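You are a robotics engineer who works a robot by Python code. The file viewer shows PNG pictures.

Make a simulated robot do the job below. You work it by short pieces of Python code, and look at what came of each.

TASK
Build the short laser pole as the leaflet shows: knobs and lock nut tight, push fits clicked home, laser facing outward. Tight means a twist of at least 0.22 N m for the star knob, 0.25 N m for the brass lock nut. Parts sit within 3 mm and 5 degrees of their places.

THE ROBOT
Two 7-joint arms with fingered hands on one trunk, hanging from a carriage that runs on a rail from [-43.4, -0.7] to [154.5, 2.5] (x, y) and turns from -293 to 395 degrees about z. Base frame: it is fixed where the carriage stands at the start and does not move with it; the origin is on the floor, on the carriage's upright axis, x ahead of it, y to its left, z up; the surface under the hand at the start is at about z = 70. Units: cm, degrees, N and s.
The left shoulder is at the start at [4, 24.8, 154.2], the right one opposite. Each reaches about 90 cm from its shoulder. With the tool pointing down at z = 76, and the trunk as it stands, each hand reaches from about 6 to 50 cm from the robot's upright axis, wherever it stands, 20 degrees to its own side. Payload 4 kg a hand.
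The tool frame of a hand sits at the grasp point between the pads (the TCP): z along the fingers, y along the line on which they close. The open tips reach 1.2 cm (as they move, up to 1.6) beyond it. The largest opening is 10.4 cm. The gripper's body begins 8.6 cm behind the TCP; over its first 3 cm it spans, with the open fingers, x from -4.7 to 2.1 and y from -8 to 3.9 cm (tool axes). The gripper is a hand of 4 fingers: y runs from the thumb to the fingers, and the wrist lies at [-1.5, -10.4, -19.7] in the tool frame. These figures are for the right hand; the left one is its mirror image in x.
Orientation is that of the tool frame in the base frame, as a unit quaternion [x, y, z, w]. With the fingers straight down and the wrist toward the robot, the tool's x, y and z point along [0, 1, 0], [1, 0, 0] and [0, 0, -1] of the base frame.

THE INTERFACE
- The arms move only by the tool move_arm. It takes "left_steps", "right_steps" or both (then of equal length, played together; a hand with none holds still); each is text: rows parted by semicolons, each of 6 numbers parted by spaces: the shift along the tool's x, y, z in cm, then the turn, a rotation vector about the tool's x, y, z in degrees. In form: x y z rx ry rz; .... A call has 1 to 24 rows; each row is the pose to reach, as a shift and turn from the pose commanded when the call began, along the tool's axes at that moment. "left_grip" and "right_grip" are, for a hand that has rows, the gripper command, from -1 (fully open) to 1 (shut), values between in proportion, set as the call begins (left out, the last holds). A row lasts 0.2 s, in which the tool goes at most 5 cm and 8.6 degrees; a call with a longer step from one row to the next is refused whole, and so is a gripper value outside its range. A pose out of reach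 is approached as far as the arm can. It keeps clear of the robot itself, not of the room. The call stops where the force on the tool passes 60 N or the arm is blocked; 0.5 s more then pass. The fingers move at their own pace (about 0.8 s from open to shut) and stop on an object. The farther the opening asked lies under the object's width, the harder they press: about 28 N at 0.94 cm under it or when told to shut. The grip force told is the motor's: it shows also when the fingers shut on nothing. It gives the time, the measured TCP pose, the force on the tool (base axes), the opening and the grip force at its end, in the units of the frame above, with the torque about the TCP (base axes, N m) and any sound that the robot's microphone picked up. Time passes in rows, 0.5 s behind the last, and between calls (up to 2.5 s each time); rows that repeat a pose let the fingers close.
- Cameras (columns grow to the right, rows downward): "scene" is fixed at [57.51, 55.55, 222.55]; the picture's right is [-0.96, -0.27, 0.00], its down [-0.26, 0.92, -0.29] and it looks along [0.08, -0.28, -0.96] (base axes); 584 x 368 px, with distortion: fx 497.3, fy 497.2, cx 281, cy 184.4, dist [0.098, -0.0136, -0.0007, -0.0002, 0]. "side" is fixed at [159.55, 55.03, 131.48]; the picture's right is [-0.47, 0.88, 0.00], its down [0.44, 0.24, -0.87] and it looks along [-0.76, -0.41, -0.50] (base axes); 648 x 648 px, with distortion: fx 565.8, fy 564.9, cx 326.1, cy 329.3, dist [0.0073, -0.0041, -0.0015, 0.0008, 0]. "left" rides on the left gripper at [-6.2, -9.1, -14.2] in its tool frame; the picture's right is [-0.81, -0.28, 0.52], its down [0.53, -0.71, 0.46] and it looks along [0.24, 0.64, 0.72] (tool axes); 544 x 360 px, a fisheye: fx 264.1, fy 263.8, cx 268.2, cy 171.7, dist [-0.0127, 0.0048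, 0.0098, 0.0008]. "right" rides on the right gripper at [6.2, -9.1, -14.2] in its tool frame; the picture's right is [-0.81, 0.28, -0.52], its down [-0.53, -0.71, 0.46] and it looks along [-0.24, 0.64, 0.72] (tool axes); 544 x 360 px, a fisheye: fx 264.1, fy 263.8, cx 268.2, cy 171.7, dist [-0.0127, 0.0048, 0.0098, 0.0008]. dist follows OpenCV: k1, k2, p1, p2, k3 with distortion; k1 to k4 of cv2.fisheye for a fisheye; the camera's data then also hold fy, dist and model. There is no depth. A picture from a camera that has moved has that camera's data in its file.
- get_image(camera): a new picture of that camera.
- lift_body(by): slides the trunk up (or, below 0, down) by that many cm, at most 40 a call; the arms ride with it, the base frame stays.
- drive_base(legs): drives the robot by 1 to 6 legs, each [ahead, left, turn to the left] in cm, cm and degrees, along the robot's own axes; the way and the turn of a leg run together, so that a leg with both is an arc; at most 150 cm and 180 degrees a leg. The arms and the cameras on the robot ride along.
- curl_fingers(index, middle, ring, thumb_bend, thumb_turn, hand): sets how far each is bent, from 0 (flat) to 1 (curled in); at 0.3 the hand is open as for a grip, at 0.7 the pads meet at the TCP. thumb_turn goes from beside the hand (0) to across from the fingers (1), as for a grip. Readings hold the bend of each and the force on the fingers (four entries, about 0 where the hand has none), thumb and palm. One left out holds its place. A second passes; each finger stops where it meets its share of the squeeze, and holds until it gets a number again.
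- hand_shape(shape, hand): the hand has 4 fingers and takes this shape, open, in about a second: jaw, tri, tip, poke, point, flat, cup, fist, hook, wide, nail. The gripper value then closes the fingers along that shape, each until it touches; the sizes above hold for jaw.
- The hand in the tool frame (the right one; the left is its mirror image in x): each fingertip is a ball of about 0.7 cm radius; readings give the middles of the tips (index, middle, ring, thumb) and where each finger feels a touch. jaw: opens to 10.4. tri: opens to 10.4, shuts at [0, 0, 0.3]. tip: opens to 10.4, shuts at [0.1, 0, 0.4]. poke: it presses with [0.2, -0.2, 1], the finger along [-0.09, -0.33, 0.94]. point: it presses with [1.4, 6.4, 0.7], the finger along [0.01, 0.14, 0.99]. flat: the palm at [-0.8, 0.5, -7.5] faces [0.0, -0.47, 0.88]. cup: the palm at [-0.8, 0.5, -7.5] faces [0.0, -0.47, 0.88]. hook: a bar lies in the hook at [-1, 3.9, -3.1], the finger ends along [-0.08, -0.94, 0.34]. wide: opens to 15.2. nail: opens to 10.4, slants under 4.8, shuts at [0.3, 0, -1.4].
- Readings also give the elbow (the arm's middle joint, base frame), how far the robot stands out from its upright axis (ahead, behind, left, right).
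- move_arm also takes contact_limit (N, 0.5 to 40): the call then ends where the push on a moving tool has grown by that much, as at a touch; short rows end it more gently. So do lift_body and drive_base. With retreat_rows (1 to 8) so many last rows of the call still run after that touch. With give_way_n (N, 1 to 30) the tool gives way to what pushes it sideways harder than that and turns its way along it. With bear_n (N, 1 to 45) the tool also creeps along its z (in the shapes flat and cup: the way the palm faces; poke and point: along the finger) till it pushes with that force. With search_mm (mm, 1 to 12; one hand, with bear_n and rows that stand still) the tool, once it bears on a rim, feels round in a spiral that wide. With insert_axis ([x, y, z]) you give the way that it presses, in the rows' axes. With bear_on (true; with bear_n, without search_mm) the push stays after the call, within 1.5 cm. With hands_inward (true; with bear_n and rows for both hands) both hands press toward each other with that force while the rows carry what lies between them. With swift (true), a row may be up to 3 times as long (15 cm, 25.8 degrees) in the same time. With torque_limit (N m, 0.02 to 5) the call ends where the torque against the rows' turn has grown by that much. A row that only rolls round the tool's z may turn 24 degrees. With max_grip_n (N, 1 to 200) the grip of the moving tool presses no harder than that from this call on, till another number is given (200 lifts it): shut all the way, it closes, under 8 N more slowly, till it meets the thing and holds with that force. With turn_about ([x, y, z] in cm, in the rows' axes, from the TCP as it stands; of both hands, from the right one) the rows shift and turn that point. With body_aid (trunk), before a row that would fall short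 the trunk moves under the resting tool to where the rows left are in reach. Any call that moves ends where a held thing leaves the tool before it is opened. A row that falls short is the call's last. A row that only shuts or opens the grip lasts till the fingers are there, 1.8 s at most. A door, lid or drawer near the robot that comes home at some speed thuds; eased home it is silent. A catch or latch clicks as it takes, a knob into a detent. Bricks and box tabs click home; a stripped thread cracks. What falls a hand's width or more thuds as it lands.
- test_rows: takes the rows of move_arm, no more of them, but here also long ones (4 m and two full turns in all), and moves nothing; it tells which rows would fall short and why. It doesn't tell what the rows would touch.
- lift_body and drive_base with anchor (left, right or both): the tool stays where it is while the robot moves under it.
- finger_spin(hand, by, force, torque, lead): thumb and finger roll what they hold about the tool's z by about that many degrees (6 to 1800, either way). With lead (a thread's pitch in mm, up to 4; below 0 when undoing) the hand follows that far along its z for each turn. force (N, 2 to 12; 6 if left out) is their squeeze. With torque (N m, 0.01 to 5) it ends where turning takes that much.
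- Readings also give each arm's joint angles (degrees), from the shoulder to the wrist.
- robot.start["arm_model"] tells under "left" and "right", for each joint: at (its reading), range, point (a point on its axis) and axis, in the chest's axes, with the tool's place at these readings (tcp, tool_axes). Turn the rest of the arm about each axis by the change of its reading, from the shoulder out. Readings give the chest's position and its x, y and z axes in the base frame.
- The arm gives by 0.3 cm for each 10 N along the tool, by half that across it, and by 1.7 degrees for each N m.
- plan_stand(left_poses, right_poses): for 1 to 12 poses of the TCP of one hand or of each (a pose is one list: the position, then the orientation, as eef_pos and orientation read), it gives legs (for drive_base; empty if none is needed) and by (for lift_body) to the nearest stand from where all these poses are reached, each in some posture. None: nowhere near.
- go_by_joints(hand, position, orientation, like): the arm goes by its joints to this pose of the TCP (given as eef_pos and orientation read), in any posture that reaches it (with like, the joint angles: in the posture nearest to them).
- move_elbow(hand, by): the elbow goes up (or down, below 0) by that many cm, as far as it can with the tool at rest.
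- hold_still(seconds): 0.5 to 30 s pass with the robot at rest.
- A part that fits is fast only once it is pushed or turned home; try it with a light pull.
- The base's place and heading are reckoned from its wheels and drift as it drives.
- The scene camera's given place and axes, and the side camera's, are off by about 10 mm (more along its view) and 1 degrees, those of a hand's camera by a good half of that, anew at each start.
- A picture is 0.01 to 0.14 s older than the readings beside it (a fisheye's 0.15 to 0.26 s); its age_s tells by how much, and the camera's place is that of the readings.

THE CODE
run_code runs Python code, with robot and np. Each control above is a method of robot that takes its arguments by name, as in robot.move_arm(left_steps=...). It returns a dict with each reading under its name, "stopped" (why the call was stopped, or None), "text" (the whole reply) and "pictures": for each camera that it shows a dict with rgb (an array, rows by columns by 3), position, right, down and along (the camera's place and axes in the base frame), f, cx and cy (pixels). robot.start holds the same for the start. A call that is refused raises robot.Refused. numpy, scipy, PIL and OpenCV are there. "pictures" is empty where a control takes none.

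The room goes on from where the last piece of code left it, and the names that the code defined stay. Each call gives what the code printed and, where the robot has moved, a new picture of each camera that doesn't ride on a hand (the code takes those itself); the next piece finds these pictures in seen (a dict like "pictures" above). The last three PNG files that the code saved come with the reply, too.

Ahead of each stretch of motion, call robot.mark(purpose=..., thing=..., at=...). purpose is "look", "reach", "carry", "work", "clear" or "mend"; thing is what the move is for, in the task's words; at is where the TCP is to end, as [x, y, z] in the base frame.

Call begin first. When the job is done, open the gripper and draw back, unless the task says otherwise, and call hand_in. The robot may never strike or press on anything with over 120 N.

Request:
begin()

```text
The code runs in /workdir/runs/start0.
t: 0.0
left_eef_pos: [41.33, 32.96, 95.82]
left_orientation: [0.707, 0.707, 0.0, 0.0]
left_ft_force: [0.2, 0.0, 0.1]
left_torque: [0.04, 0.0, -0.02]
left_grip_width: 10.35
left_grasp_force: 0.1
left_shape: jaw
left_bend: [0.3, 0.3, 0.3, 0.3, 0.97]
left_finger forces: [0.1, 0.0, 0.1, 0.1, 0.1, 0.0]
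left_fingertips: [[-0.66, 5.8, 0.31], [1.14, 5.89, 0.37], [2.75, 5.97, 0.02], [-0.01, -5.93, 0.26]]
left_joint angles: [-16.3, 38.5, -16.5, 100.5, 11.9, -39.2, 31.6]
left_elbow: [-0.48, 44.19, 128.42]
right_eef_pos: [56.65, -15.31, 99.04]
right_orientation: [0.707, 0.707, 0.0, 0.0]
right_ft_force: [0.6, 0.8, -0.4]
right_torque: [-0.02, -0.03, 0.0]
right_grip_width: 10.37
right_grasp_force: 0.1
right_shape: jaw
right_bend: [0.3, 0.3, 0.3, 0.3, 0.97]
right_finger forces: [0.0, 0.0, 0.0, 0.0, 0.0, 0.1]
right_fingertips: [[0.6, 5.73, 0.22], [-1.0, 5.88, 0.34], [-2.75, 5.86, 0.04], [-0.02, -5.88, 0.23]]
right_joint angles: [15.7, 16.3, -33.5, 80.3, 1.3, -53.8, 36.0]
right_elbow: [15.23, -32.33, 124.2]
trunk travel left (down, up): [-66.4, 9.9]
robot x, y, heading: [0.03, -0.03, -0.1]
stands out: [64.2, 9.4, 52.3, 40.1]
chest position: [-0.07, -0.09, 154.13]
chest axes: [[1.0, 0.0, 0.0], [0.0, 1.0, 0.0], [0.0, 0.0, 1.0]]
at 0 s; pictures: scene, side
```

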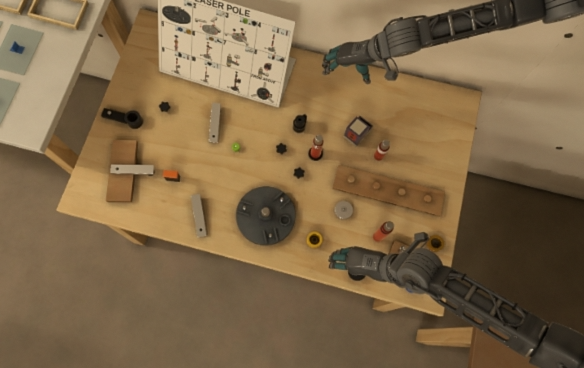

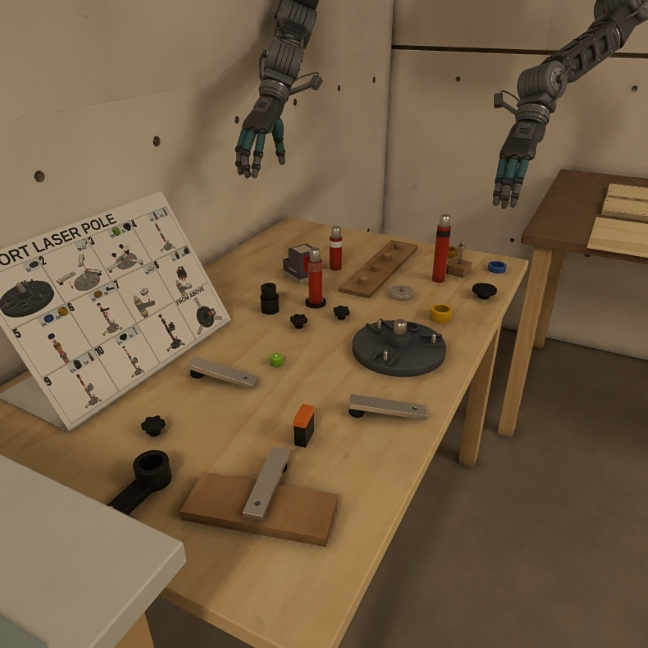

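```python
import numpy as np, cv2, json
from PIL import Image
print(robot.start.keys())
P={}
for c in ['scene','side','left','right']:
    r=robot.get_image(camera=c)
    print(r.keys())
    p=r['pictures'][c]
    print({k:v for k,v in p.items() if k!='rgb'})
    P[c]=p
    Image.fromarray(p['rgb']).save(f'{c}0.png')
def up(p,box,s,name):
    im=Image.fromarray(p['rgb'] if isinstance(p,dict) else p).crop(box)
    im=im.resize((int(im.width*s),int(im.height*s)),Image.LANCZOS); im.save(name)
up(P['left'],(0,0,544,360),2,'a.png')
up(P['right'],(0,0,544,360),2,'b.png')
up(P['side'],(0,180,250,440),5,'c.png')
print(robot.start['arm_model'])
```

```text
dict_keys(['stopped', 'text', 't', 'left_eef_pos', 'left_orientation', 'left_ft_force', 'left_torque', 'left_grip_width', 'left_grasp_force', 'left_shape', 'left_bend', 'left_finger forces', 'left_fingertips', 'left_joint angles', 'left_elbow', 'right_eef_pos', 'right_orientation', 'right_ft_force', 'right_torque', 'right_grip_width', 'right_grasp_force', 'right_shape', 'right_bend', 'right_finger forces', 'right_fingertips', 'right_joint angles', 'right_elbow', 'trunk travel left (down, up)', 'robot x, y, heading', 'stands out', 'chest position', 'chest axes', 'pictures', 'arm_model'])
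dict_keys(['stopped', 'text', 'taken', 'pictures'])
{'position': array([ 57.51,  55.55, 222.55]), 'right': array([-0.9627, -0.2705,  0.    ]), 'down': array([-0.2586,  0.9205, -0.293 ]), 'along': array([ 0.0793, -0.2821, -0.9561]), 'f': 497.3, 'cx': 281.0, 'cy': 184.4, 'fy': 497.2, 'dist': array([ 0.098 , -0.0136, -0.0007, -0.0002,  0.    ]), 'model': 'radial', 'age_s': 0.028}
dict_keys(['stopped', 'text', 'taken', 'pictures'])
{'position': array([159.55,  55.03, 131.48]), 'right': array([-0.4733,  0.8809,  0.    ]), 'down': array([ 0.4386,  0.2357, -0.8672]), 'along': array([-0.7639, -0.4105, -0.4979]), 'f': 565.8, 'cx': 326.1, 'cy': 329.3, 'fy': 564.9, 'dist': array([ 0.0073, -0.0041, -0.0015,  0.0008,  0.    ]), 'model': 'radial', 'age_s': 0.044}
dict_keys(['stopped', 'text', 'taken', 'pictures'])
{'position': array([ 32.27,  26.74, 110.14]), 'right': array([-0.2764, -0.8105, -0.5164]), 'down': array([-0.7131,  0.5332, -0.4553]), 'along': array([ 0.6443,  0.2424, -0.7253]), 'f': 264.1, 'cx': 268.2, 'cy': 171.7, 'fy': 263.8, 'dist': array([-0.0127,  0.0048,  0.0098,  0.0008]), 'model': 'fisheye', 'age_s': 0.223}
dict_keys(['stopped', 'text', 'taken', 'pictures'])
{'position': array([ 47.53,  -8.99, 113.29]), 'right': array([ 0.2757, -0.8111,  0.5158]), 'down': array([-0.7129, -0.5325, -0.4563]), 'along': array([ 0.6448, -0.242 , -0.725 ]), 'f': 264.1, 'cx': 268.2, 'cy': 171.7, 'fy': 263.8, 'dist': array([-0.0127,  0.0048,  0.0098,  0.0008]), 'model': 'fisheye', 'age_s': 0.209}
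{'left': {'at': [-16.25, 38.52, -16.48, 100.45, 11.87, -39.22, 31.58], 'range': [[-66.0, 170.0], [-23.0, 147.0], [-147.0, 147.0], [2.0, 144.0], [-164.0, 164.0], [-115.0, 115.0], [-172.0, 172.0]], 'point': [[4.0, 17.65, 0.0], [4.0, 24.83, 0.0], [1.87, 30.89, -7.31], [-0.43, 44.35, -25.72], [9.48, 42.39, -31.55], [30.91, 34.47, -38.58], [34.22, 34.47, -42.98]], 'axis': [[0.0, -1.0, 0.0], [0.96, 0.0, -0.2799], [0.219, -0.6228, 0.7511], [-0.4394, -0.7503, -0.4939], [-0.8965, 0.3312, 0.2944], [-0.4182, -0.8519, -0.3151], [-0.6019, 0.0001, 0.7986]], 'slides': [False, False, False, False, False, False, False], 'tcp': [41.36, 32.97, -58.31], 'tool_axes': [[0.0001, 1.0, -0.0001], [1.0, -0.0001, 0.0001], [0.0001, -0.0001, -1.0]]}, 'right': {'at': [15.72, 16.25, -33.45, 80.31, 1.26, -53.8, 35.99], 'range': [[-66.0, 170.0], [-23.0, 147.0], [-147.0, 147.0], [2.0, 144.0], [-164.0, 164.0], [-115.0, 115.0], [-172.0, 172.0]], 'point': [[4.0, -17.65, 0.0], [4.0, -24.83, 0.0], [6.53, -27.55, -8.99], [15.04, -32.28, -29.75], [25.25, -28.06, -33.48], [46.2, -16.72, -35.37], [49.51, -16.72, -39.76]], 'axis': [[0.0, -1.0, 0.0], [-0.9626, 0.0, -0.2709], [0.2601, -0.2798, -0.9242], [0.4674, -0.801, 0.3741], [0.8766, 0.4746, -0.0791], [0.4698, -0.8089, 0.3536], [0.6016, 0.0002, -0.7988]], 'slides': [False, False, False, False, False, False, False], 'tcp': [56.64, -15.22, -55.1], 'tool_axes': [[-0.0005, 1.0, -0.0001], [1.0, 0.0005, -0.0003], [-0.0003, -0.0001, -1.0]]}}
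at 0 s; pictures: a.png, b.png, c.png
```

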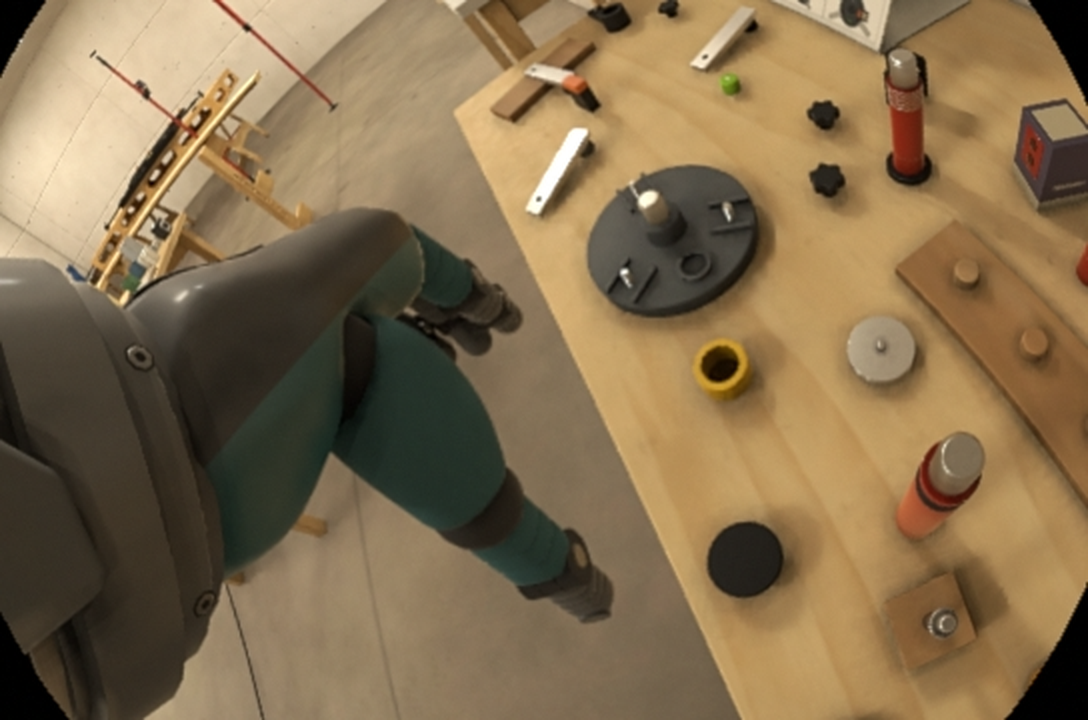

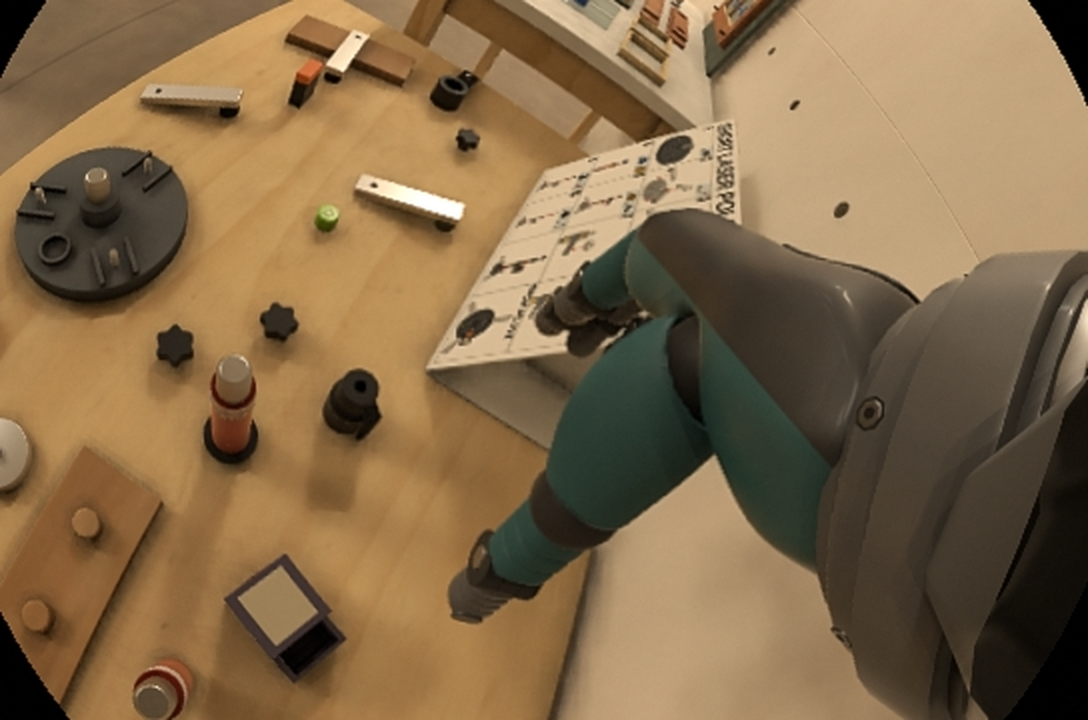

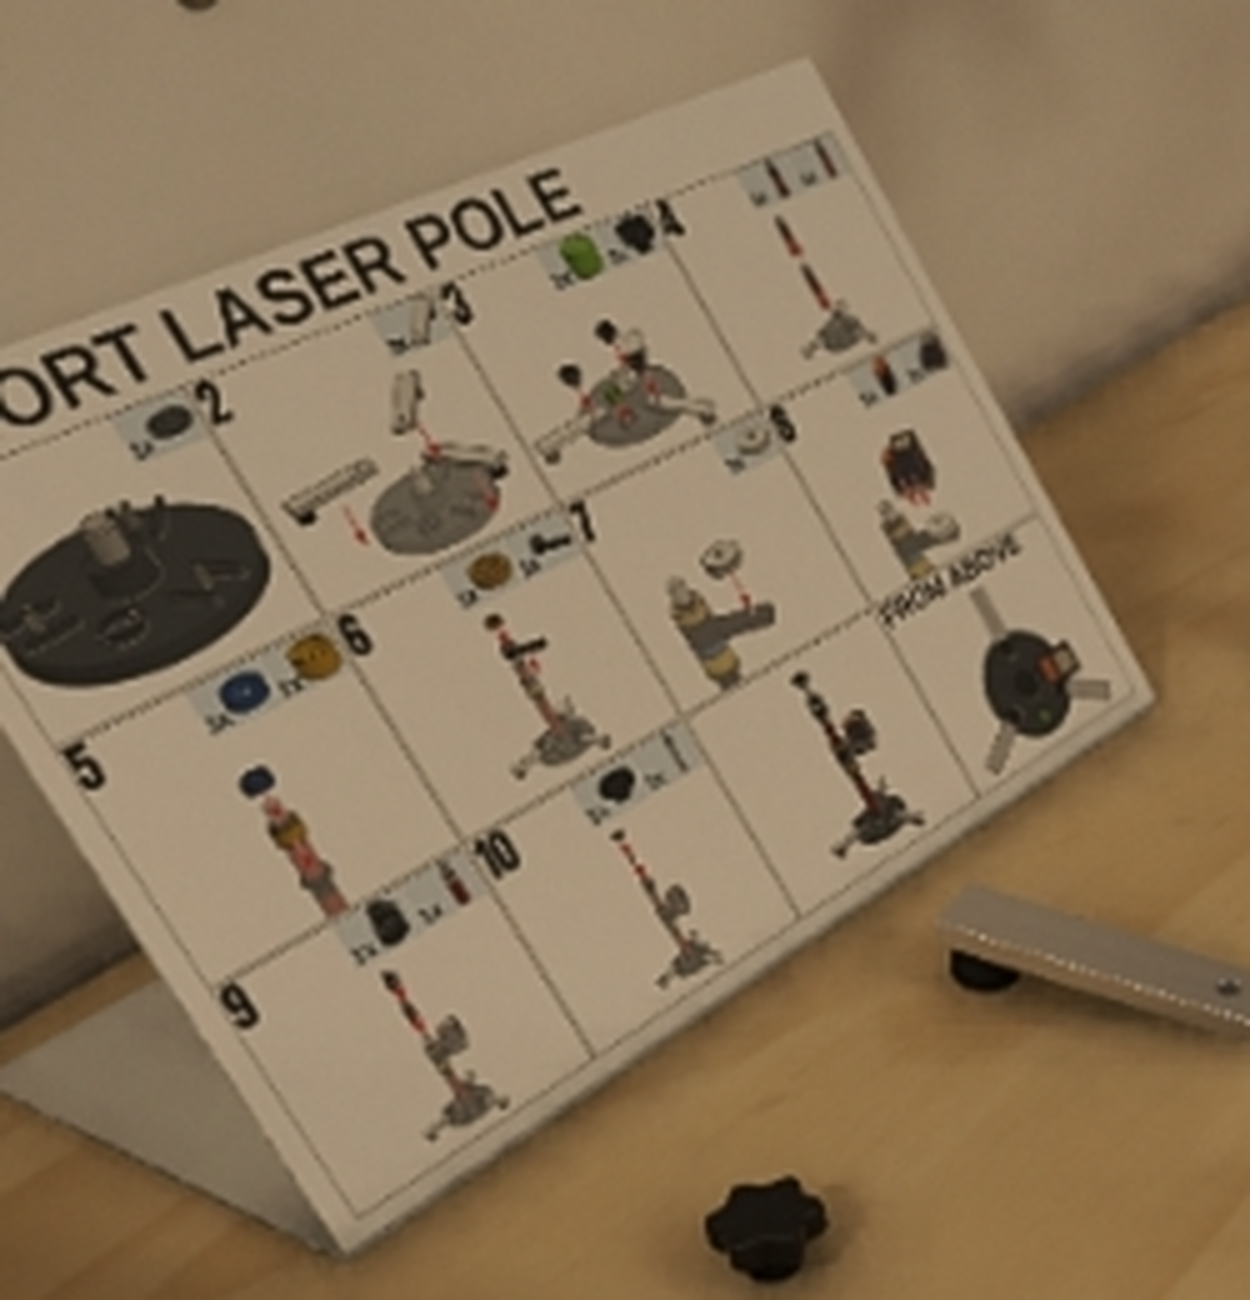

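```python
def avg(c,n=6):
    L=[];
    for i in range(n):
        p=robot.get_image(camera=c)['pictures'][c]; L.append(p['rgb'].astype(float))
    p=dict(p); p['rgb']=np.clip(np.mean(L,0)+0.5,0,255).astype(np.uint8); p['f32']=np.mean(L,0)
    return p
import time
t0=time.time()
S0=avg('scene',8); D0=avg('side',8)
print(time.time()-t0)
def gam(a,g=0.75): return (255*(a/255.)**g).astype(np.uint8)
up(gam(S0['rgb']),(50,0,300,260),5,'a.png')
up(gam(S0['rgb']),(250,80,490,310),5,'b.png')
up(gam(D0['rgb']),(260,200,530,400),5,'c.png')
```

```text
6.81429648399353
at 0 s; pictures: a.png, b.png, c.png
```

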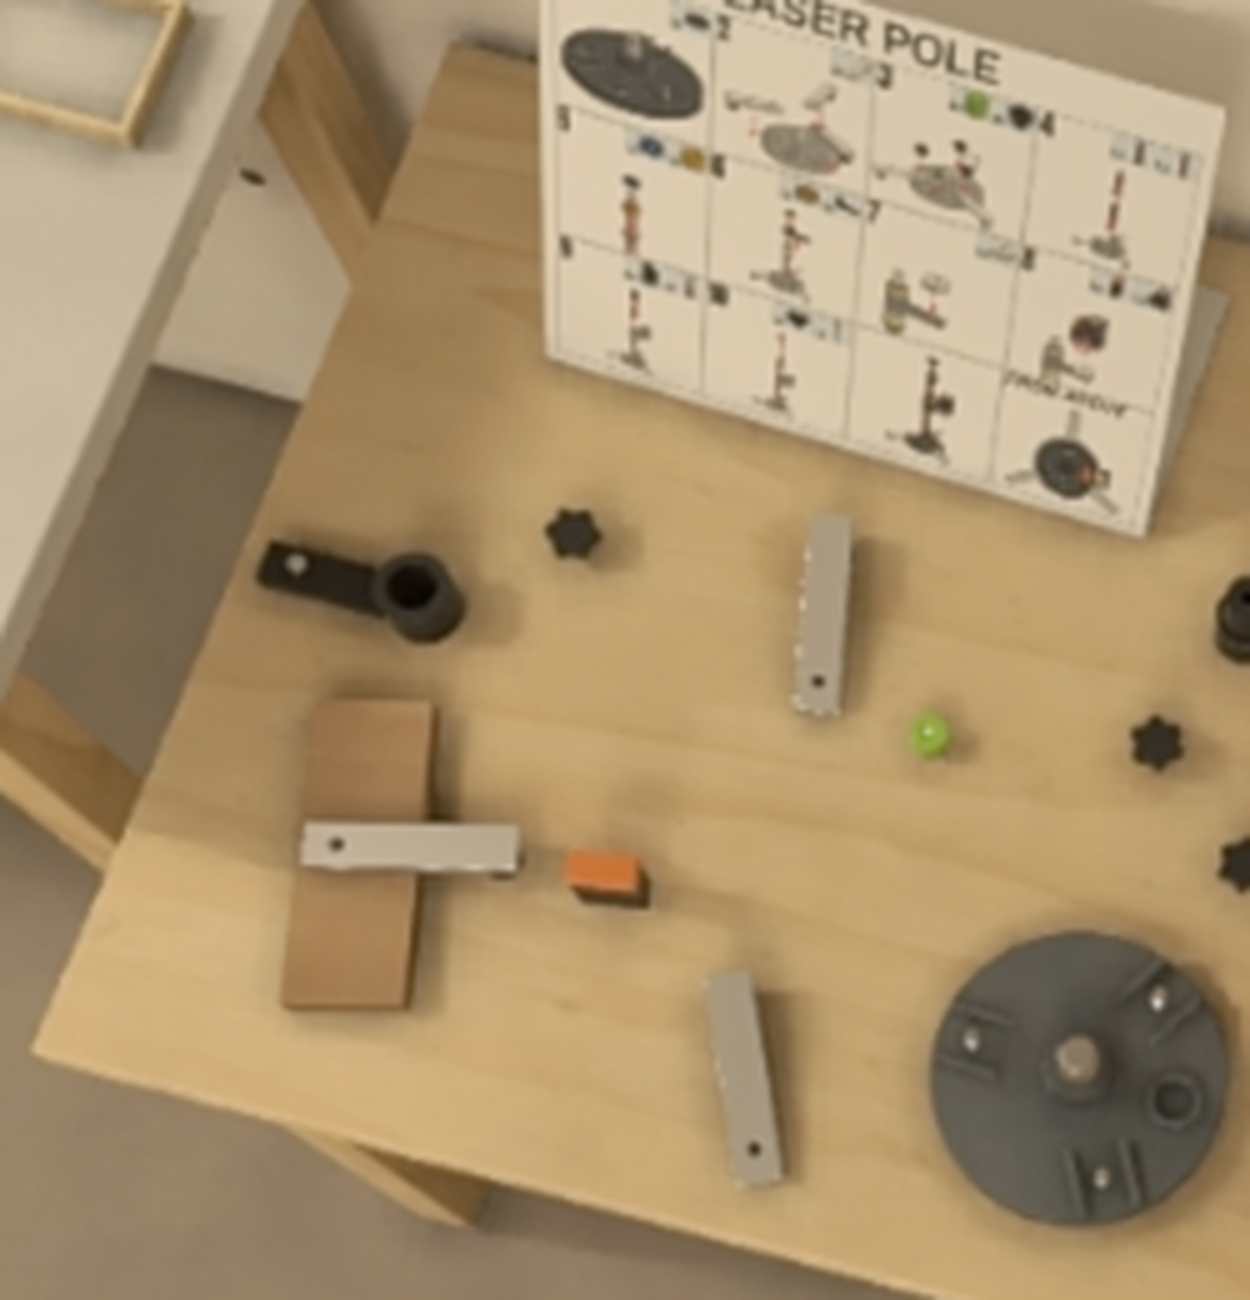

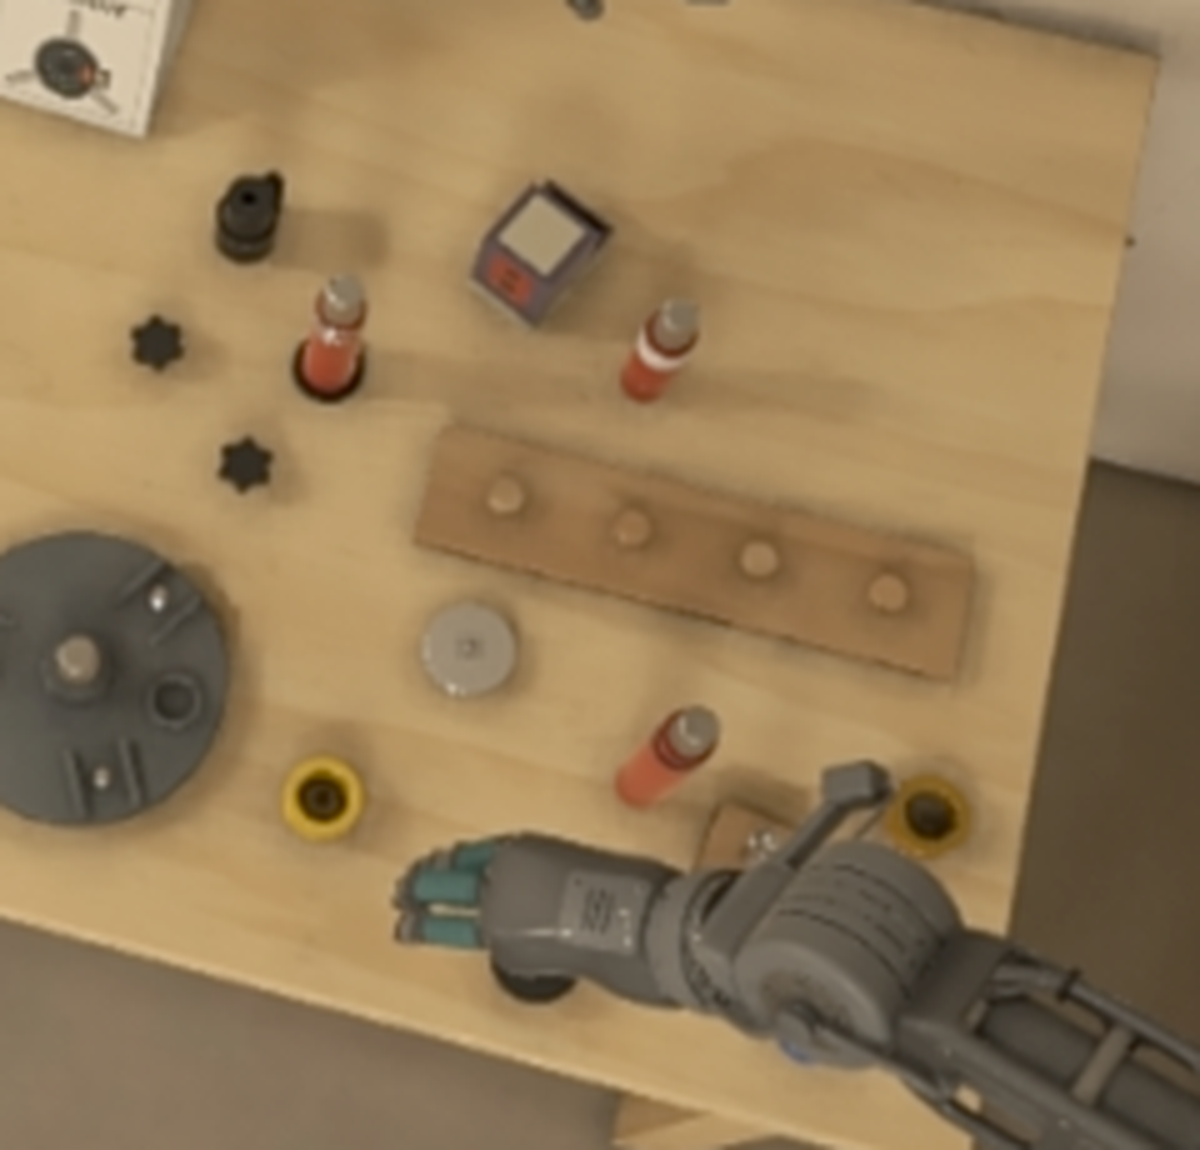

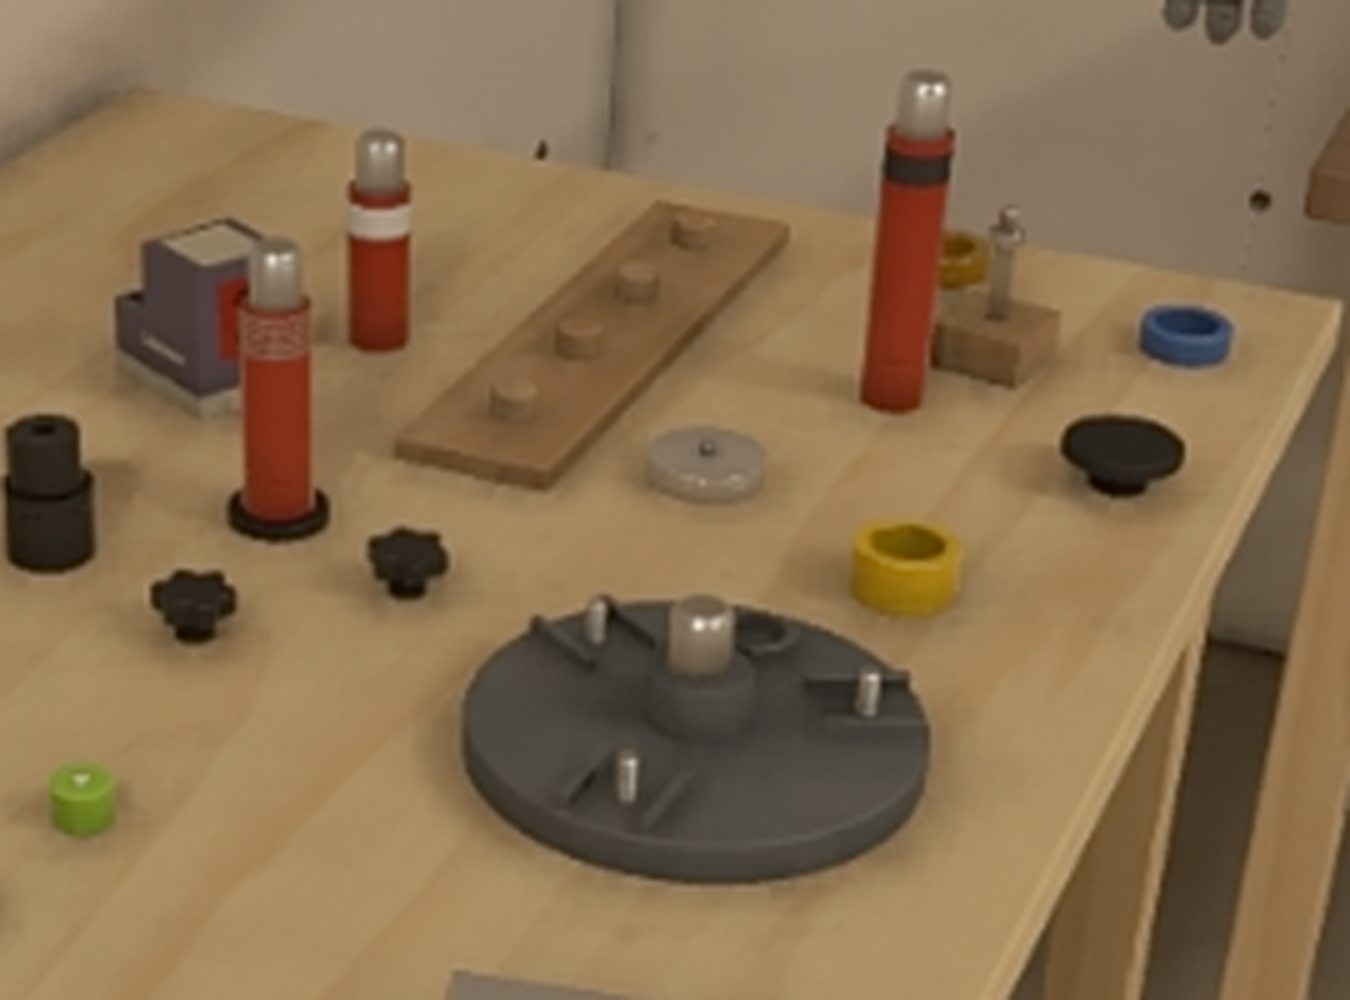

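```python
lib = r'''
import numpy as np, cv2, pickle
from PIL import Image, ImageDraw
from scipy.spatial.transform import Rotation as Rot, Slerp
from scipy.optimize import least_squares
np.set_printoptions(precision=2,suppress=True,linewidth=150)
def Kof(p): return np.array([[p['f'],0,p['cx']],[0,p['fy'],p['cy']],[0,0,1.]])
def Rof(p):
    M=np.array([p['right'],p['down'],p['along']],float).T
    u,s,v=np.linalg.svd(M); return u@v
def proj(p,X):
    X=np.atleast_2d(np.array(X,float)); Xc=(X-np.array(p['position']))@Rof(p)
    return projc(p,Xc)
def projc(p,Xc):
    d=p['dist']
    if p['model']=='fisheye':
        r=np.hypot(Xc[:,0],Xc[:,1])+1e-12; th=np.arctan2(r,Xc[:,2])
        td=th*(1+d[0]*th**2+d[1]*th**4+d[2]*th**6+d[3]*th**8)
        x=Xc[:,0]/r*td; y=Xc[:,1]/r*td
    else:
        a=Xc[:,0]/Xc[:,2]; b=Xc[:,1]/Xc[:,2]; r2=a*a+b*b
        k=1+d[0]*r2+d[1]*r2**2+d[4]*r2**3
        x=a*k+2*d[2]*a*b+d[3]*(r2+2*a*a); y=b*k+d[2]*(r2+2*b*b)+2*d[3]*a*b
    return np.c_[p['f']*x+p['cx'],p['fy']*y+p['cy']]
def ray(p,uv):
    uv=np.atleast_2d(np.array(uv,float))
    if p['model']=='fisheye':
        d=p['dist']; x=(uv[:,0]-p['cx'])/p['f']; y=(uv[:,1]-p['cy'])/p['fy']; td=np.hypot(x,y)+1e-12; th=td.copy()
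        for i in range(20):
            f=th*(1+d[0]*th**2+d[1]*th**4+d[2]*th**6+d[3]*th**8)-td
            g=1+3*d[0]*th**2+5*d[1]*th**4+7*d[2]*th**6+9*d[3]*th**8
            th-=f/g
        c=np.c_[x/td*np.sin(th),y/td*np.sin(th),np.cos(th)]
    else:
        n=cv2.undistortPoints(uv.reshape(-1,1,2),Kof(p),np.array(p['dist'],float)).reshape(-1,2)
        c=np.c_[n,np.ones(len(n))]; c/=np.linalg.norm(c,axis=1)[:,None]
    return c@Rof(p).T
def onz(p,uv,z):
    r=ray(p,uv); o=np.array(p['position'],float)
    X=o+r*((z-o[2])/r[:,2])[:,None]
    return X[0] if len(X)==1 else X
def tri(obs):
    A=np.zeros((3,3));b=np.zeros(3)
    for p,uv in obs:
        r=ray(p,uv)[0]; M=np.eye(3)-np.outer(r,r); A+=M; b+=M@np.array(p['position'])
    X=np.linalg.solve(A,b)
    return X,[float(np.linalg.norm(proj(p,X)[0]-uv).round(1)) for p,uv in obs]
def gam(a,g=0.75): return np.clip(255*(np.asarray(a,float)/255.)**g,0,255).astype(np.uint8)
def plane_view(p,o,ex,ey,w,h,s,interp=cv2.INTER_CUBIC):
    xs=(np.arange(int(w*s))+.5)/s; ys=(np.arange(int(h*s))+.5)/s
    gx,gy=np.meshgrid(xs,ys); X=np.array(o,float)+gx.reshape(-1,1)*np.array(ex,float)+gy.reshape(-1,1)*np.array(ey,float)
    uv=proj(p,X).astype(np.float32).reshape(len(ys),len(xs),2)
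    src=p['f32'].astype(np.float32) if 'f32' in p else p['rgb']
    return np.clip(cv2.remap(src,uv[...,0],uv[...,1],interp),0,255).astype(np.uint8)
def crop(p,c,half,s,name=None,g=0.75,marks=None,grid=10):
    hw,hh=(half,half) if np.isscalar(half) else half
    x0=int(round(c[0]-hw)); y0=int(round(c[1]-hh))
    src=p['f32'].astype(np.float32) if 'f32' in p else p['rgb'].astype(np.float32)
    W=int(2*hw*s);H=int(2*hh*s)
    gx,gy=np.meshgrid(x0+np.arange(W)/s,y0+np.arange(H)/s)
    im=cv2.remap(src,gx.astype(np.float32),gy.astype(np.float32),cv2.INTER_CUBIC)
    im=Image.fromarray(gam(np.clip(im,0,255),g)); d=ImageDraw.Draw(im)
    if grid:
        for x in range((x0//grid+1)*grid,x0+int(2*hw),grid):
            d.line([((x-x0)*s,0),((x-x0)*s,6)],fill=(0,255,255)); d.text(((x-x0)*s-8,7),str(x),fill=(0,255,255))
        for y in range((y0//grid+1)*grid,y0+int(2*hh),grid):
            d.line([(0,(y-y0)*s),(6,(y-y0)*s)],fill=(0,255,255)); d.text((8,(y-y0)*s-5),str(y),fill=(0,255,255))
    if marks is not None:
        cols=[(0,255,0),(255,0,255),(0,200,255),(255,255,0)]
        if not isinstance(marks,list): marks=[marks]
        for k,m in enumerate(marks):
            for u,v in np.atleast_2d(m):
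                x=(u-x0)*s;y=(v-y0)*s; d.ellipse([x-1,y-1,x+1,y+1],fill=cols[k%4])
    if name: im.save(name)
    return im
def tile(ims,name,cols=None):
    ims=[Image.fromarray(i) if isinstance(i,np.ndarray) else i for i in ims]
    cols=cols or len(ims); w=max(i.width for i in ims); h=max(i.height for i in ims); rows=(len(ims)+cols-1)//cols
    o=Image.new('RGB',(w*cols,h*rows))
    for k,i in enumerate(ims): o.paste(i,((k%cols)*w,(k//cols)*h))
    o.save(name)
def circ(c,r,n=40,ax=(0,0,1)):
    ax=np.array(ax,float);ax/=np.linalg.norm(ax); e1=np.cross(ax,[0,1,0] if abs(ax[1])<.9 else [1,0,0]); e1/=np.linalg.norm(e1); e2=np.cross(ax,e1)
    t=np.linspace(0,2*np.pi,n,endpoint=False)
    return np.array(c,float)+r*(np.cos(t)[:,None]*e1+np.sin(t)[:,None]*e2)
'''
open('lib.py','w').write(lib); exec(lib)
L0=avg('left',4); R0=avg('right',4)
sa=lambda x,y:((x+.5)/5-.5+50,(y+.5)/5-.5)
sb=lambda x,y:((x+.5)/5-.5+250,(y+.5)/5-.5+80)
sc=lambda x,y:((x+.5)/5-.5+260,(y+.5)/5-.5+200)
h=lambda x,y:((x+.5)/2-.5,(y+.5)/2-.5)
pts={
'spigot':[(S0,sa(1076,1055)),(D0,sc(702,605)),(L0,h(651,200)),(R0,h(97,177))],
'vial':[(S0,sa(928,732)),(D0,sc(82,778)),(L0,h(731,79)),(R0,h(327,213))],
'tubeA':[(S0,sb(697,727)),(D0,sc(926,80)),(L0,h(961,456))],
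'tubeB':[(S0,sb(344,293)),(D0,sc(275,247)),(L0,h(902,60)),(R0,h(233,369))],
'tubeC':[(S0,sb(680,315)),(D0,sc(380,138)),(R0,h(154,700))],
'knob1':[(S0,sb(246,464)),(D0,sc(408,548)),(L0,h(828,178)),(R0,h(175,344))],
'knob2':[(S0,sb(157,342)),(D0,sc(193,592)),(L0,h(824,112)),(R0,h(279,320))],
'disc':[(S0,sb(470,647)),(D0,sc(707,446)),(L0,h(881,344))],
'yellow':[(S0,sb(323,796)),(D0,sc(907,543)),(L0,h(721,364))],
'clamp':[(S0,sb(249,197)),(D0,sc(43,428)),(R0,h(360,386))],
'leafBR':[(S0,sa(1145,537)),(D0,(230.5,319.5)),(L0,h(881,50)),(R0,h(428,370))],
'leafBL':[(S0,sa(546,357)),(D0,(69,429))],
'leafTR':[(S0,sa(1224,107)),(D0,(161.5,191.5))],
'tableFL':[(S0,sa(33,1049)),(L0,h(455,110))],
}
for k,v in pts.items(): print(k,*tri(v))
```

```text
spigot [69.59 22.13 77.34] [8.0, 8.1, 4.4, 8.5]
vial [85.04  3.56 72.76] [8.1, 7.0, 2.6, 8.1]
tubeA [35.75 19.43 88.96] [5.1, 1.6, 15.3]
tubeB [60.12 -1.69 84.41] [6.8, 6.1, 6.5, 10.2]
tubeC [41.57 -6.48 83.97] [3.4, 2.8, 9.8]
knob1 [63.32  6.43 73.35] [7.1, 5.6, 4.6, 7.9]
knob2 [70.93  0.23 73.27] [7.1, 5.6, 3.7, 8.1]
disc [47.64 14.28 73.94] [5.1, 2.7, 8.9]
yellow [53.79 25.66 74.32] [5.9, 4.1, 9.5]
clamp [67.74 -9.1  78.02] [6.4, 3.4, 11.2]
leafBR [ 75.89 -13.9   71.85] [6.6, 4.7, 2.2, 7.4]
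leafBL [118.47 -13.75  74.61] [3.8, 8.2]
leafTR [ 76.73 -27.74  99.39] [3.2, 4.6]
tableFL [135.54  38.01  68.48] [3.2, 2.4]
at 0 s; pictures: none, as the robot has not moved
```

```python
st=robot.start
def pose(r,hand): return np.array(r[hand+'_eef_pos'],float),Rot.from_quat(r[hand+'_orientation']).as_matrix()
def tipsW(r,hand):
    p,R=pose(r,hand); return p+np.array(r[hand+'_fingertips'])@R.T
TL=tipsW(st,'left');TR=tipsW(st,'right')
ims=[]
for p,T in [(D0,TR),(D0,TL),(S0,TR),(S0,TL),(L0,TL),(R0,TR)]:
    uv=proj(p,T); print(uv)
    if p in [] : pass
for p,T in [(D0,TR),(D0,TL),(S0,TR),(S0,TL)]:
    uv=proj(p,T); ims.append(crop(p,uv.mean(0),40,8,marks=uv))
tile(ims,'a.png',2)
ims=[]
for p,T in [(L0,TL),(R0,TR)]:
    uv=proj(p,T); ims.append(crop(p,uv[:3].mean(0),40,8,marks=uv)); ims.append(crop(p,uv[3],40,8,marks=uv))
tile(ims,'b.png',2)
print(st['text'])
```

```text
[[252.72 183.32]
 [246.08 183.07]
 [239.26 180.57]
 [279.8  170.62]]
[[492.49 211.75]
 [501.44 213.52]
 [509.89 213.13]
 [509.23 196.64]]
[[332.7   77.23]
 [333.55  72.32]
 [335.27  66.33]
 [374.31  85.33]]
[[344.88 256.98]
 [342.86 263.75]
 [341.23 269.65]
 [389.89 272.28]]
[[255.24 159.82]
 [238.28 171.12]
 [221.05 178.66]
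 [295.97 302.99]]
[[283.79 160.19]
 [298.6  170.05]
 [316.54 179.57]
 [243.77 302.29]]
t: 0.0
left_eef_pos: [41.33, 32.96, 95.82]
left_orientation: [0.707, 0.707, 0.0, 0.0]
left_ft_force: [0.2, 0.0, 0.1]
left_torque: [0.04, 0.0, -0.02]
left_grip_width: 10.35
left_grasp_force: 0.1
left_shape: jaw
left_bend: [0.3, 0.3, 0.3, 0.3, 0.97]
left_finger forces: [0.1, 0.0, 0.1, 0.1, 0.1, 0.0]
left_fingertips: [[-0.66, 5.8, 0.31], [1.14, 5.89, 0.37], [2.75, 5.97, 0.02], [-0.01, -5.93, 0.26]]
left_joint angles: [-16.3, 38.5, -16.5, 100.5, 11.9, -39.2, 31.6]
left_elbow: [-0.48, 44.19, 128.42]
right_eef_pos: [56.65, -15.31, 99.04]
right_orientation: [0.707, 0.707, 0.0, 0.0]
right_ft_force: [0.6, 0.8, -0.4]
right_torque: [-0.02, -0.03, 0.0]
right_grip_width: 10.37
right_grasp_force: 0.1
right_shape: jaw
right_bend: [0.3, 0.3, 0.3, 0.3, 0.97]
right_finger forces: [0.0, 0.0, 0.0, 0.0, 0.0, 0.1]
right_fingertips: [[0.6, 5.73, 0.22], [-1.0, 5.88, 0.34], [-2.75, 5.86, 0.04], [-0.02, -5.88, 0.23]]
right_joint angles: [15.7, 16.3, -33.5, 80.3, 1.3, -53.8, 36.0]
right_elbow: [15.23, -32.33, 124.2]
trunk travel left (down, up): [-66.4, 9.9]
robot x, y, heading: [0.03, -0.03, -0.1]
stands out: [64.2, 9.4, 52.3, 40.1]
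chest position: [-0.07, -0.09, 154.13]
chest axes: [[1.0, 0.0, 0.0], [0.0, 1.0, 0.0], [0.0, 0.0, 1.0]]
at 0 s; pictures: a.png, b.png
```

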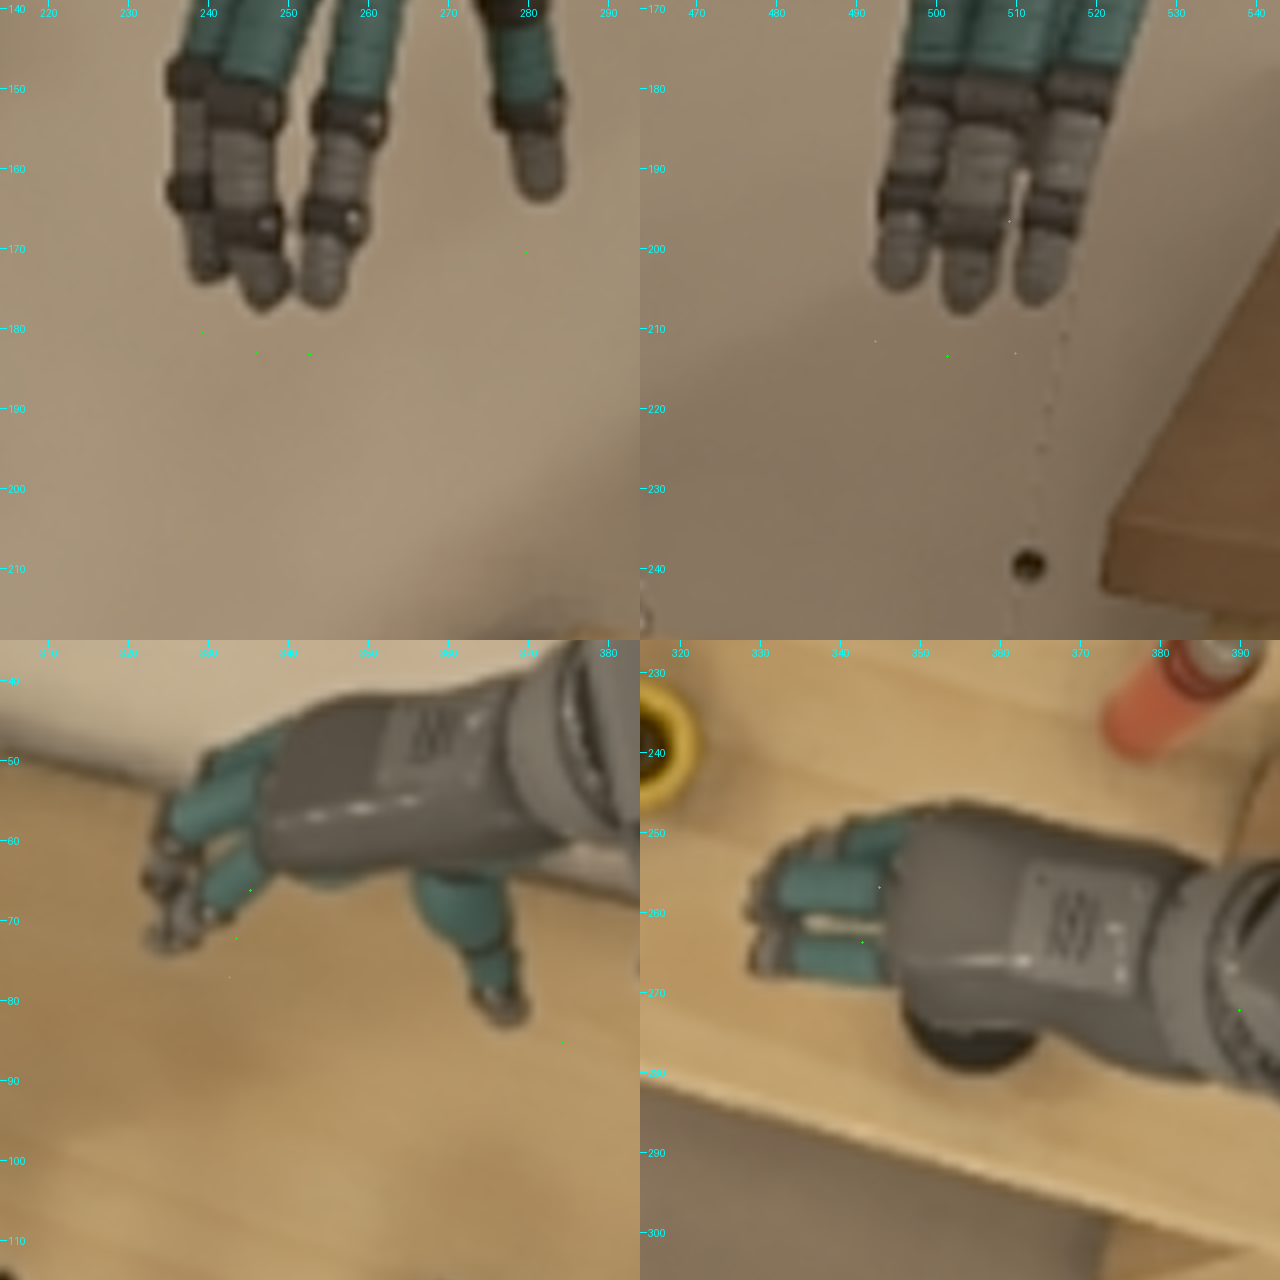

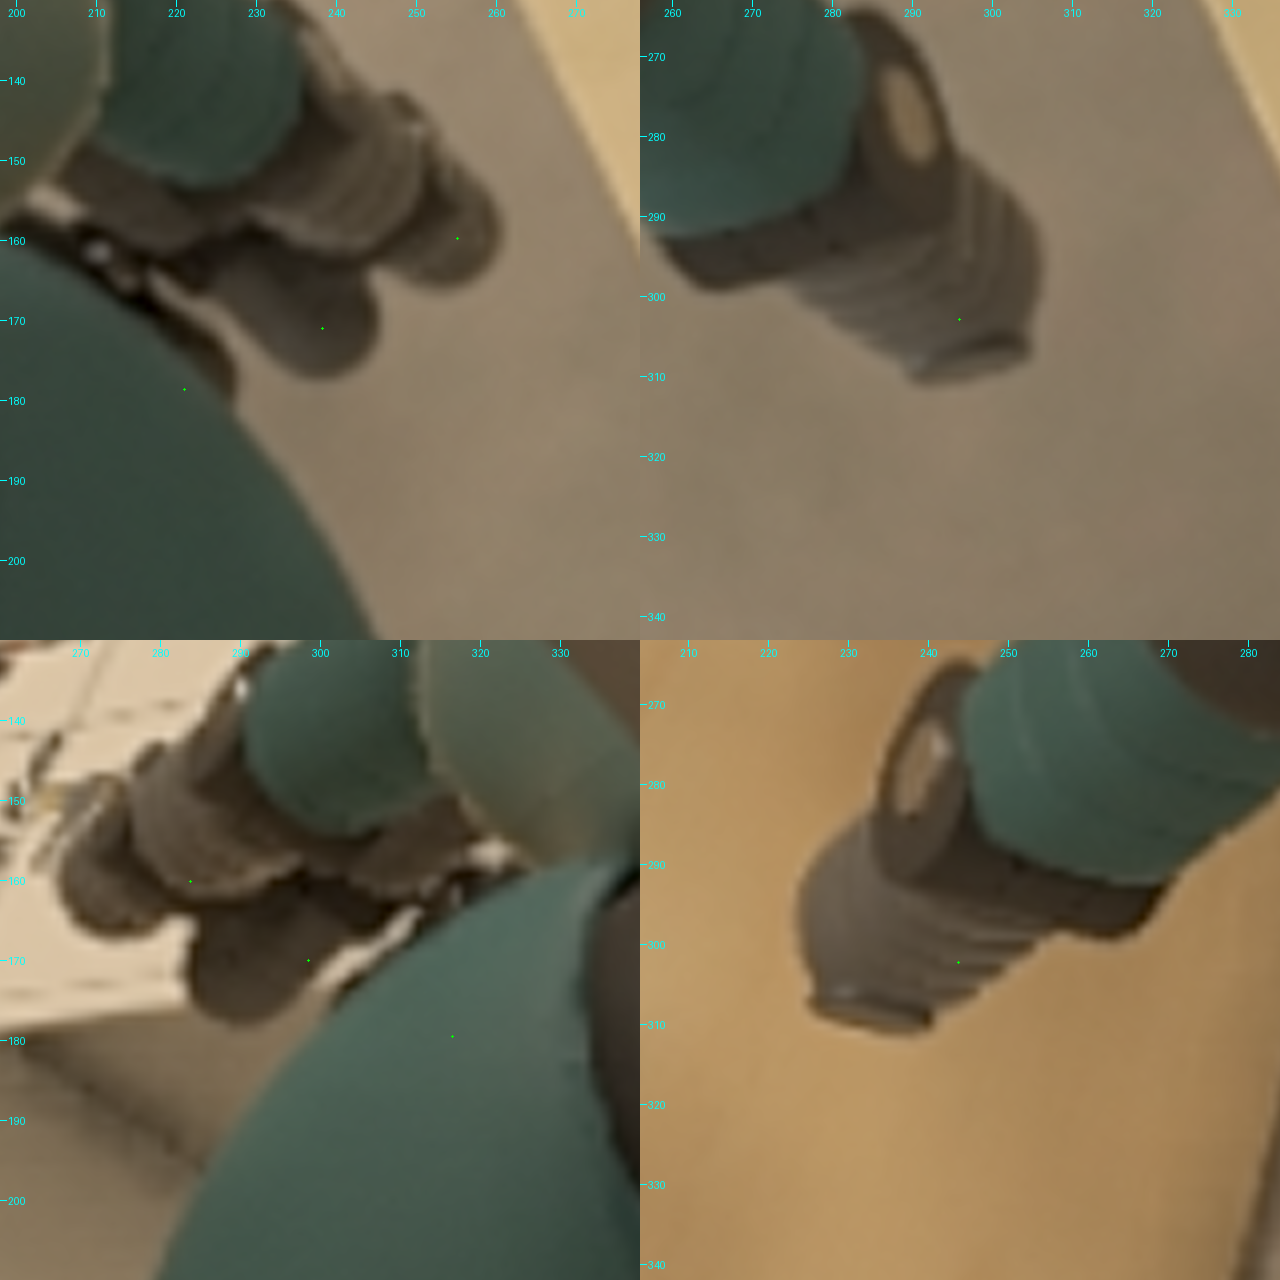

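```python
lib2 = r'''
CAMS=['scene','side','left','right']
CAL={c:np.zeros(6) for c in CAMS}   # correction in camera axes: shift cm, rotvec deg
def cal(p,C=None,extra=None):
    C=CAL if C is None else C
    q=dict(p); raw=p.get('raw') or (np.array(p['position'],float),Rof(p)); q['raw']=raw
    c=C[p['cam']]; pos=raw[0]+raw[1]@c[:3]; R=raw[1]@Rot.from_rotvec(c[3:],degrees=True).as_matrix()
    if extra is not None:
        pos=pos+extra[:3]; R=Rot.from_rotvec(extra[3:],degrees=True).as_matrix()@R
    q['position']=pos; q['right'],q['down'],q['along']=R.T
    return q
def pose(r,hand): return np.array(r[hand+'_eef_pos'],float),Rot.from_quat(r[hand+'_orientation']).as_matrix()
def tipsW(r,hand):
    p,R=pose(r,hand); return p+np.array(r[hand+'_fingertips'])@R.T
PIC={}; OBS={}; KNOWN=[]; PRI=[]
def BA(verbose=True,sp=0.05,sr=0.1):
    names=[k for k in OBS if len(OBS[k])>=2]
    used=sorted({n for k in names for n in OBS[k]}|{k[0] for k in KNOWN})
    hp=[n for n in used if PIC[n]['cam'] in('left','right')]
    X0=[tri([(cal(PIC[n]),uv) for n,uv in OBS[k].items()])[0] for k in names]
    x0=np.r_[np.concatenate([CAL[c] for c in CAMS]),np.zeros(6*len(hp)),np.ravel(X0)]
    by={n:([i for i,k in enumerate(names) if n in OBS[k]]) for n in used}
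    uvs={n:np.array([OBS[names[i]][n] for i in by[n]],float).reshape(-1,2) for n in used}
    def un(x):
        C={c:x[6*i:6*i+6] for i,c in enumerate(CAMS)}; E={n:x[24+6*i:30+6*i] for i,n in enumerate(hp)}
        return C,E,x[24+6*len(hp):].reshape(-1,3)
    def f(x,det=False):
        C,E,X=un(x); res=[]; D={}
        for c in CAMS:
            s=(1.0,0.8) if c in('scene','side') else (0.5,0.6)
            res+= [C[c][:3]/s[0]/np.array([1,1,1.5]),C[c][3:]/s[1]]
        cams={n:cal(PIC[n],C,E.get(n)) for n in used}
        for n in hp: res+=[E[n][:3]/sp,E[n][3:]/sr]
        for n in used:
            if by[n]:
                e=proj(cams[n],X[by[n]])-uvs[n]; res.append(e.ravel()/0.5); D[n]=e
        K=[]
        for n,Xw,uv,s in KNOWN:
            e=proj(cams[n] if PIC[n]['cam'] in('scene','side') else cal(PIC[n],C),Xw)[0]-uv; res.append(e/s); K.append((n,e))
        P_=dict(zip(names,X))
        for g in PRI: res.append(np.atleast_1d(g(P_)))
        if det: return D,K
        return np.concatenate(res)
    s=least_squares(f,x0,loss='soft_l1',f_scale=2.0)
    C,E,X=un(s.x); CAL.update({c:C[c].copy() for c in CAMS})
    D,K=f(s.x,True)
    for n in hp: PIC[n]['E']=E[n].copy()
    if verbose:
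        cov=np.linalg.pinv(s.jac.T@s.jac); sd=np.sqrt(np.diag(cov))
        for i,c in enumerate(CAMS): print(c,CAL[c],'sd',sd[6*i:6*i+6])
        for n in D:
            e=np.linalg.norm(D[n],axis=1); print(n,'rms %.2f'%np.sqrt((e**2).mean()),[(names[by[n][i]],D[n][i].round(1).tolist()) for i in np.where(e>1.3)[0]],E.get(n,''))
        print('known',[(n,e.round(1).tolist()) for n,e in K if np.linalg.norm(e)>1.3])
    return dict(zip(names,X))
def C_(n): 
    p=PIC[n] if isinstance(n,str) else n
    return cal(p,extra=p.get('E'))
'''
open('lib2.py','w').write(lib2); exec(lib2)
for n,p,c in [('S0',S0,'scene'),('D0',D0,'side'),('L0',L0,'left'),('R0',R0,'right')]: p['cam']=c; p['name']=n; PIC[n]=p
for k,v in pts.items(): OBS[k]={p['name']:uv for p,uv in v}
KNOWN+= [('D0',TR[0],(254.3,174.6),.6),('D0',TR[1],(247.3,174.5),.6),('D0',TR[2],(240,171.3),.6),('D0',TR[3],(281.3,161.2),.8),
 ('D0',TL[0],(495.5,202),.6),('D0',TL[1],(504.2,204.5),.6),('D0',TL[2],(513,203.7),.6),
 ('S0',TR[3],(367.3,80.3),1),('S0',TR[0],(325.5,71.2),1),
 ('L0',TL[0],(253.3,159),1),('L0',TL[1],(237.8,170),1),('L0',TL[3],(294.7,298),4),
 ('R0',TR[0],(274.8,159.8),1),('R0',TR[1],(290.2,170.7),1),('R0',TR[3],(235,298),4)]
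W=BA()
for k in W: print(k,W[k])
```

```text
scene [ 1.37  0.83  2.09 -0.15  0.55 -0.74] sd [0.85 0.76 0.39 0.29 0.33 0.22]
side [ 0.26  0.59  0.46 -0.55 -0.3   0.04] sd [0.58 0.64 0.25 0.31 0.26 0.12]
left [ 0.15 -0.01 -0.73 -0.26 -0.02  0.51] sd [0.14 0.12 0.21 0.29 0.31 0.2 ]
right [ 0.63  0.01 -0.81  0.04  0.1   0.31] sd [0.13 0.14 0.18 0.32 0.28 0.25]
D0 rms 0.37 [] 
L0 rms 0.43 [] [ 0.01 -0.    0.01  0.01 -0.01 -0.01]
R0 rms 0.29 [] [-0.    0.    0.01  0.01 -0.   -0.  ]
S0 rms 0.26 [] 
known [('L0', [-1.1, -1.7]), ('R0', [-0.0, -1.8])]
spigot [68.85 22.13 76.63]
vial [84.37  3.44 71.88]
tubeA [34.17 18.61 86.61]
tubeB [59.45 -1.92 83.31]
tubeC [39.84 -7.16 81.19]
knob1 [62.66  6.29 72.2 ]
knob2 [70.33  0.03 72.17]
disc [46.37 13.64 71.81]
yellow [52.55 25.35 72.52]
clamp [67.02 -9.45 76.26]
leafBR [ 75.34 -14.3   70.62]
leafBL [117.1  -15.24  70.59]
leafTR [ 75.05 -29.03  96.52]
tableFL [130.24  38.    70.09]
at 0 s; pictures: none, as the robot has not moved
```

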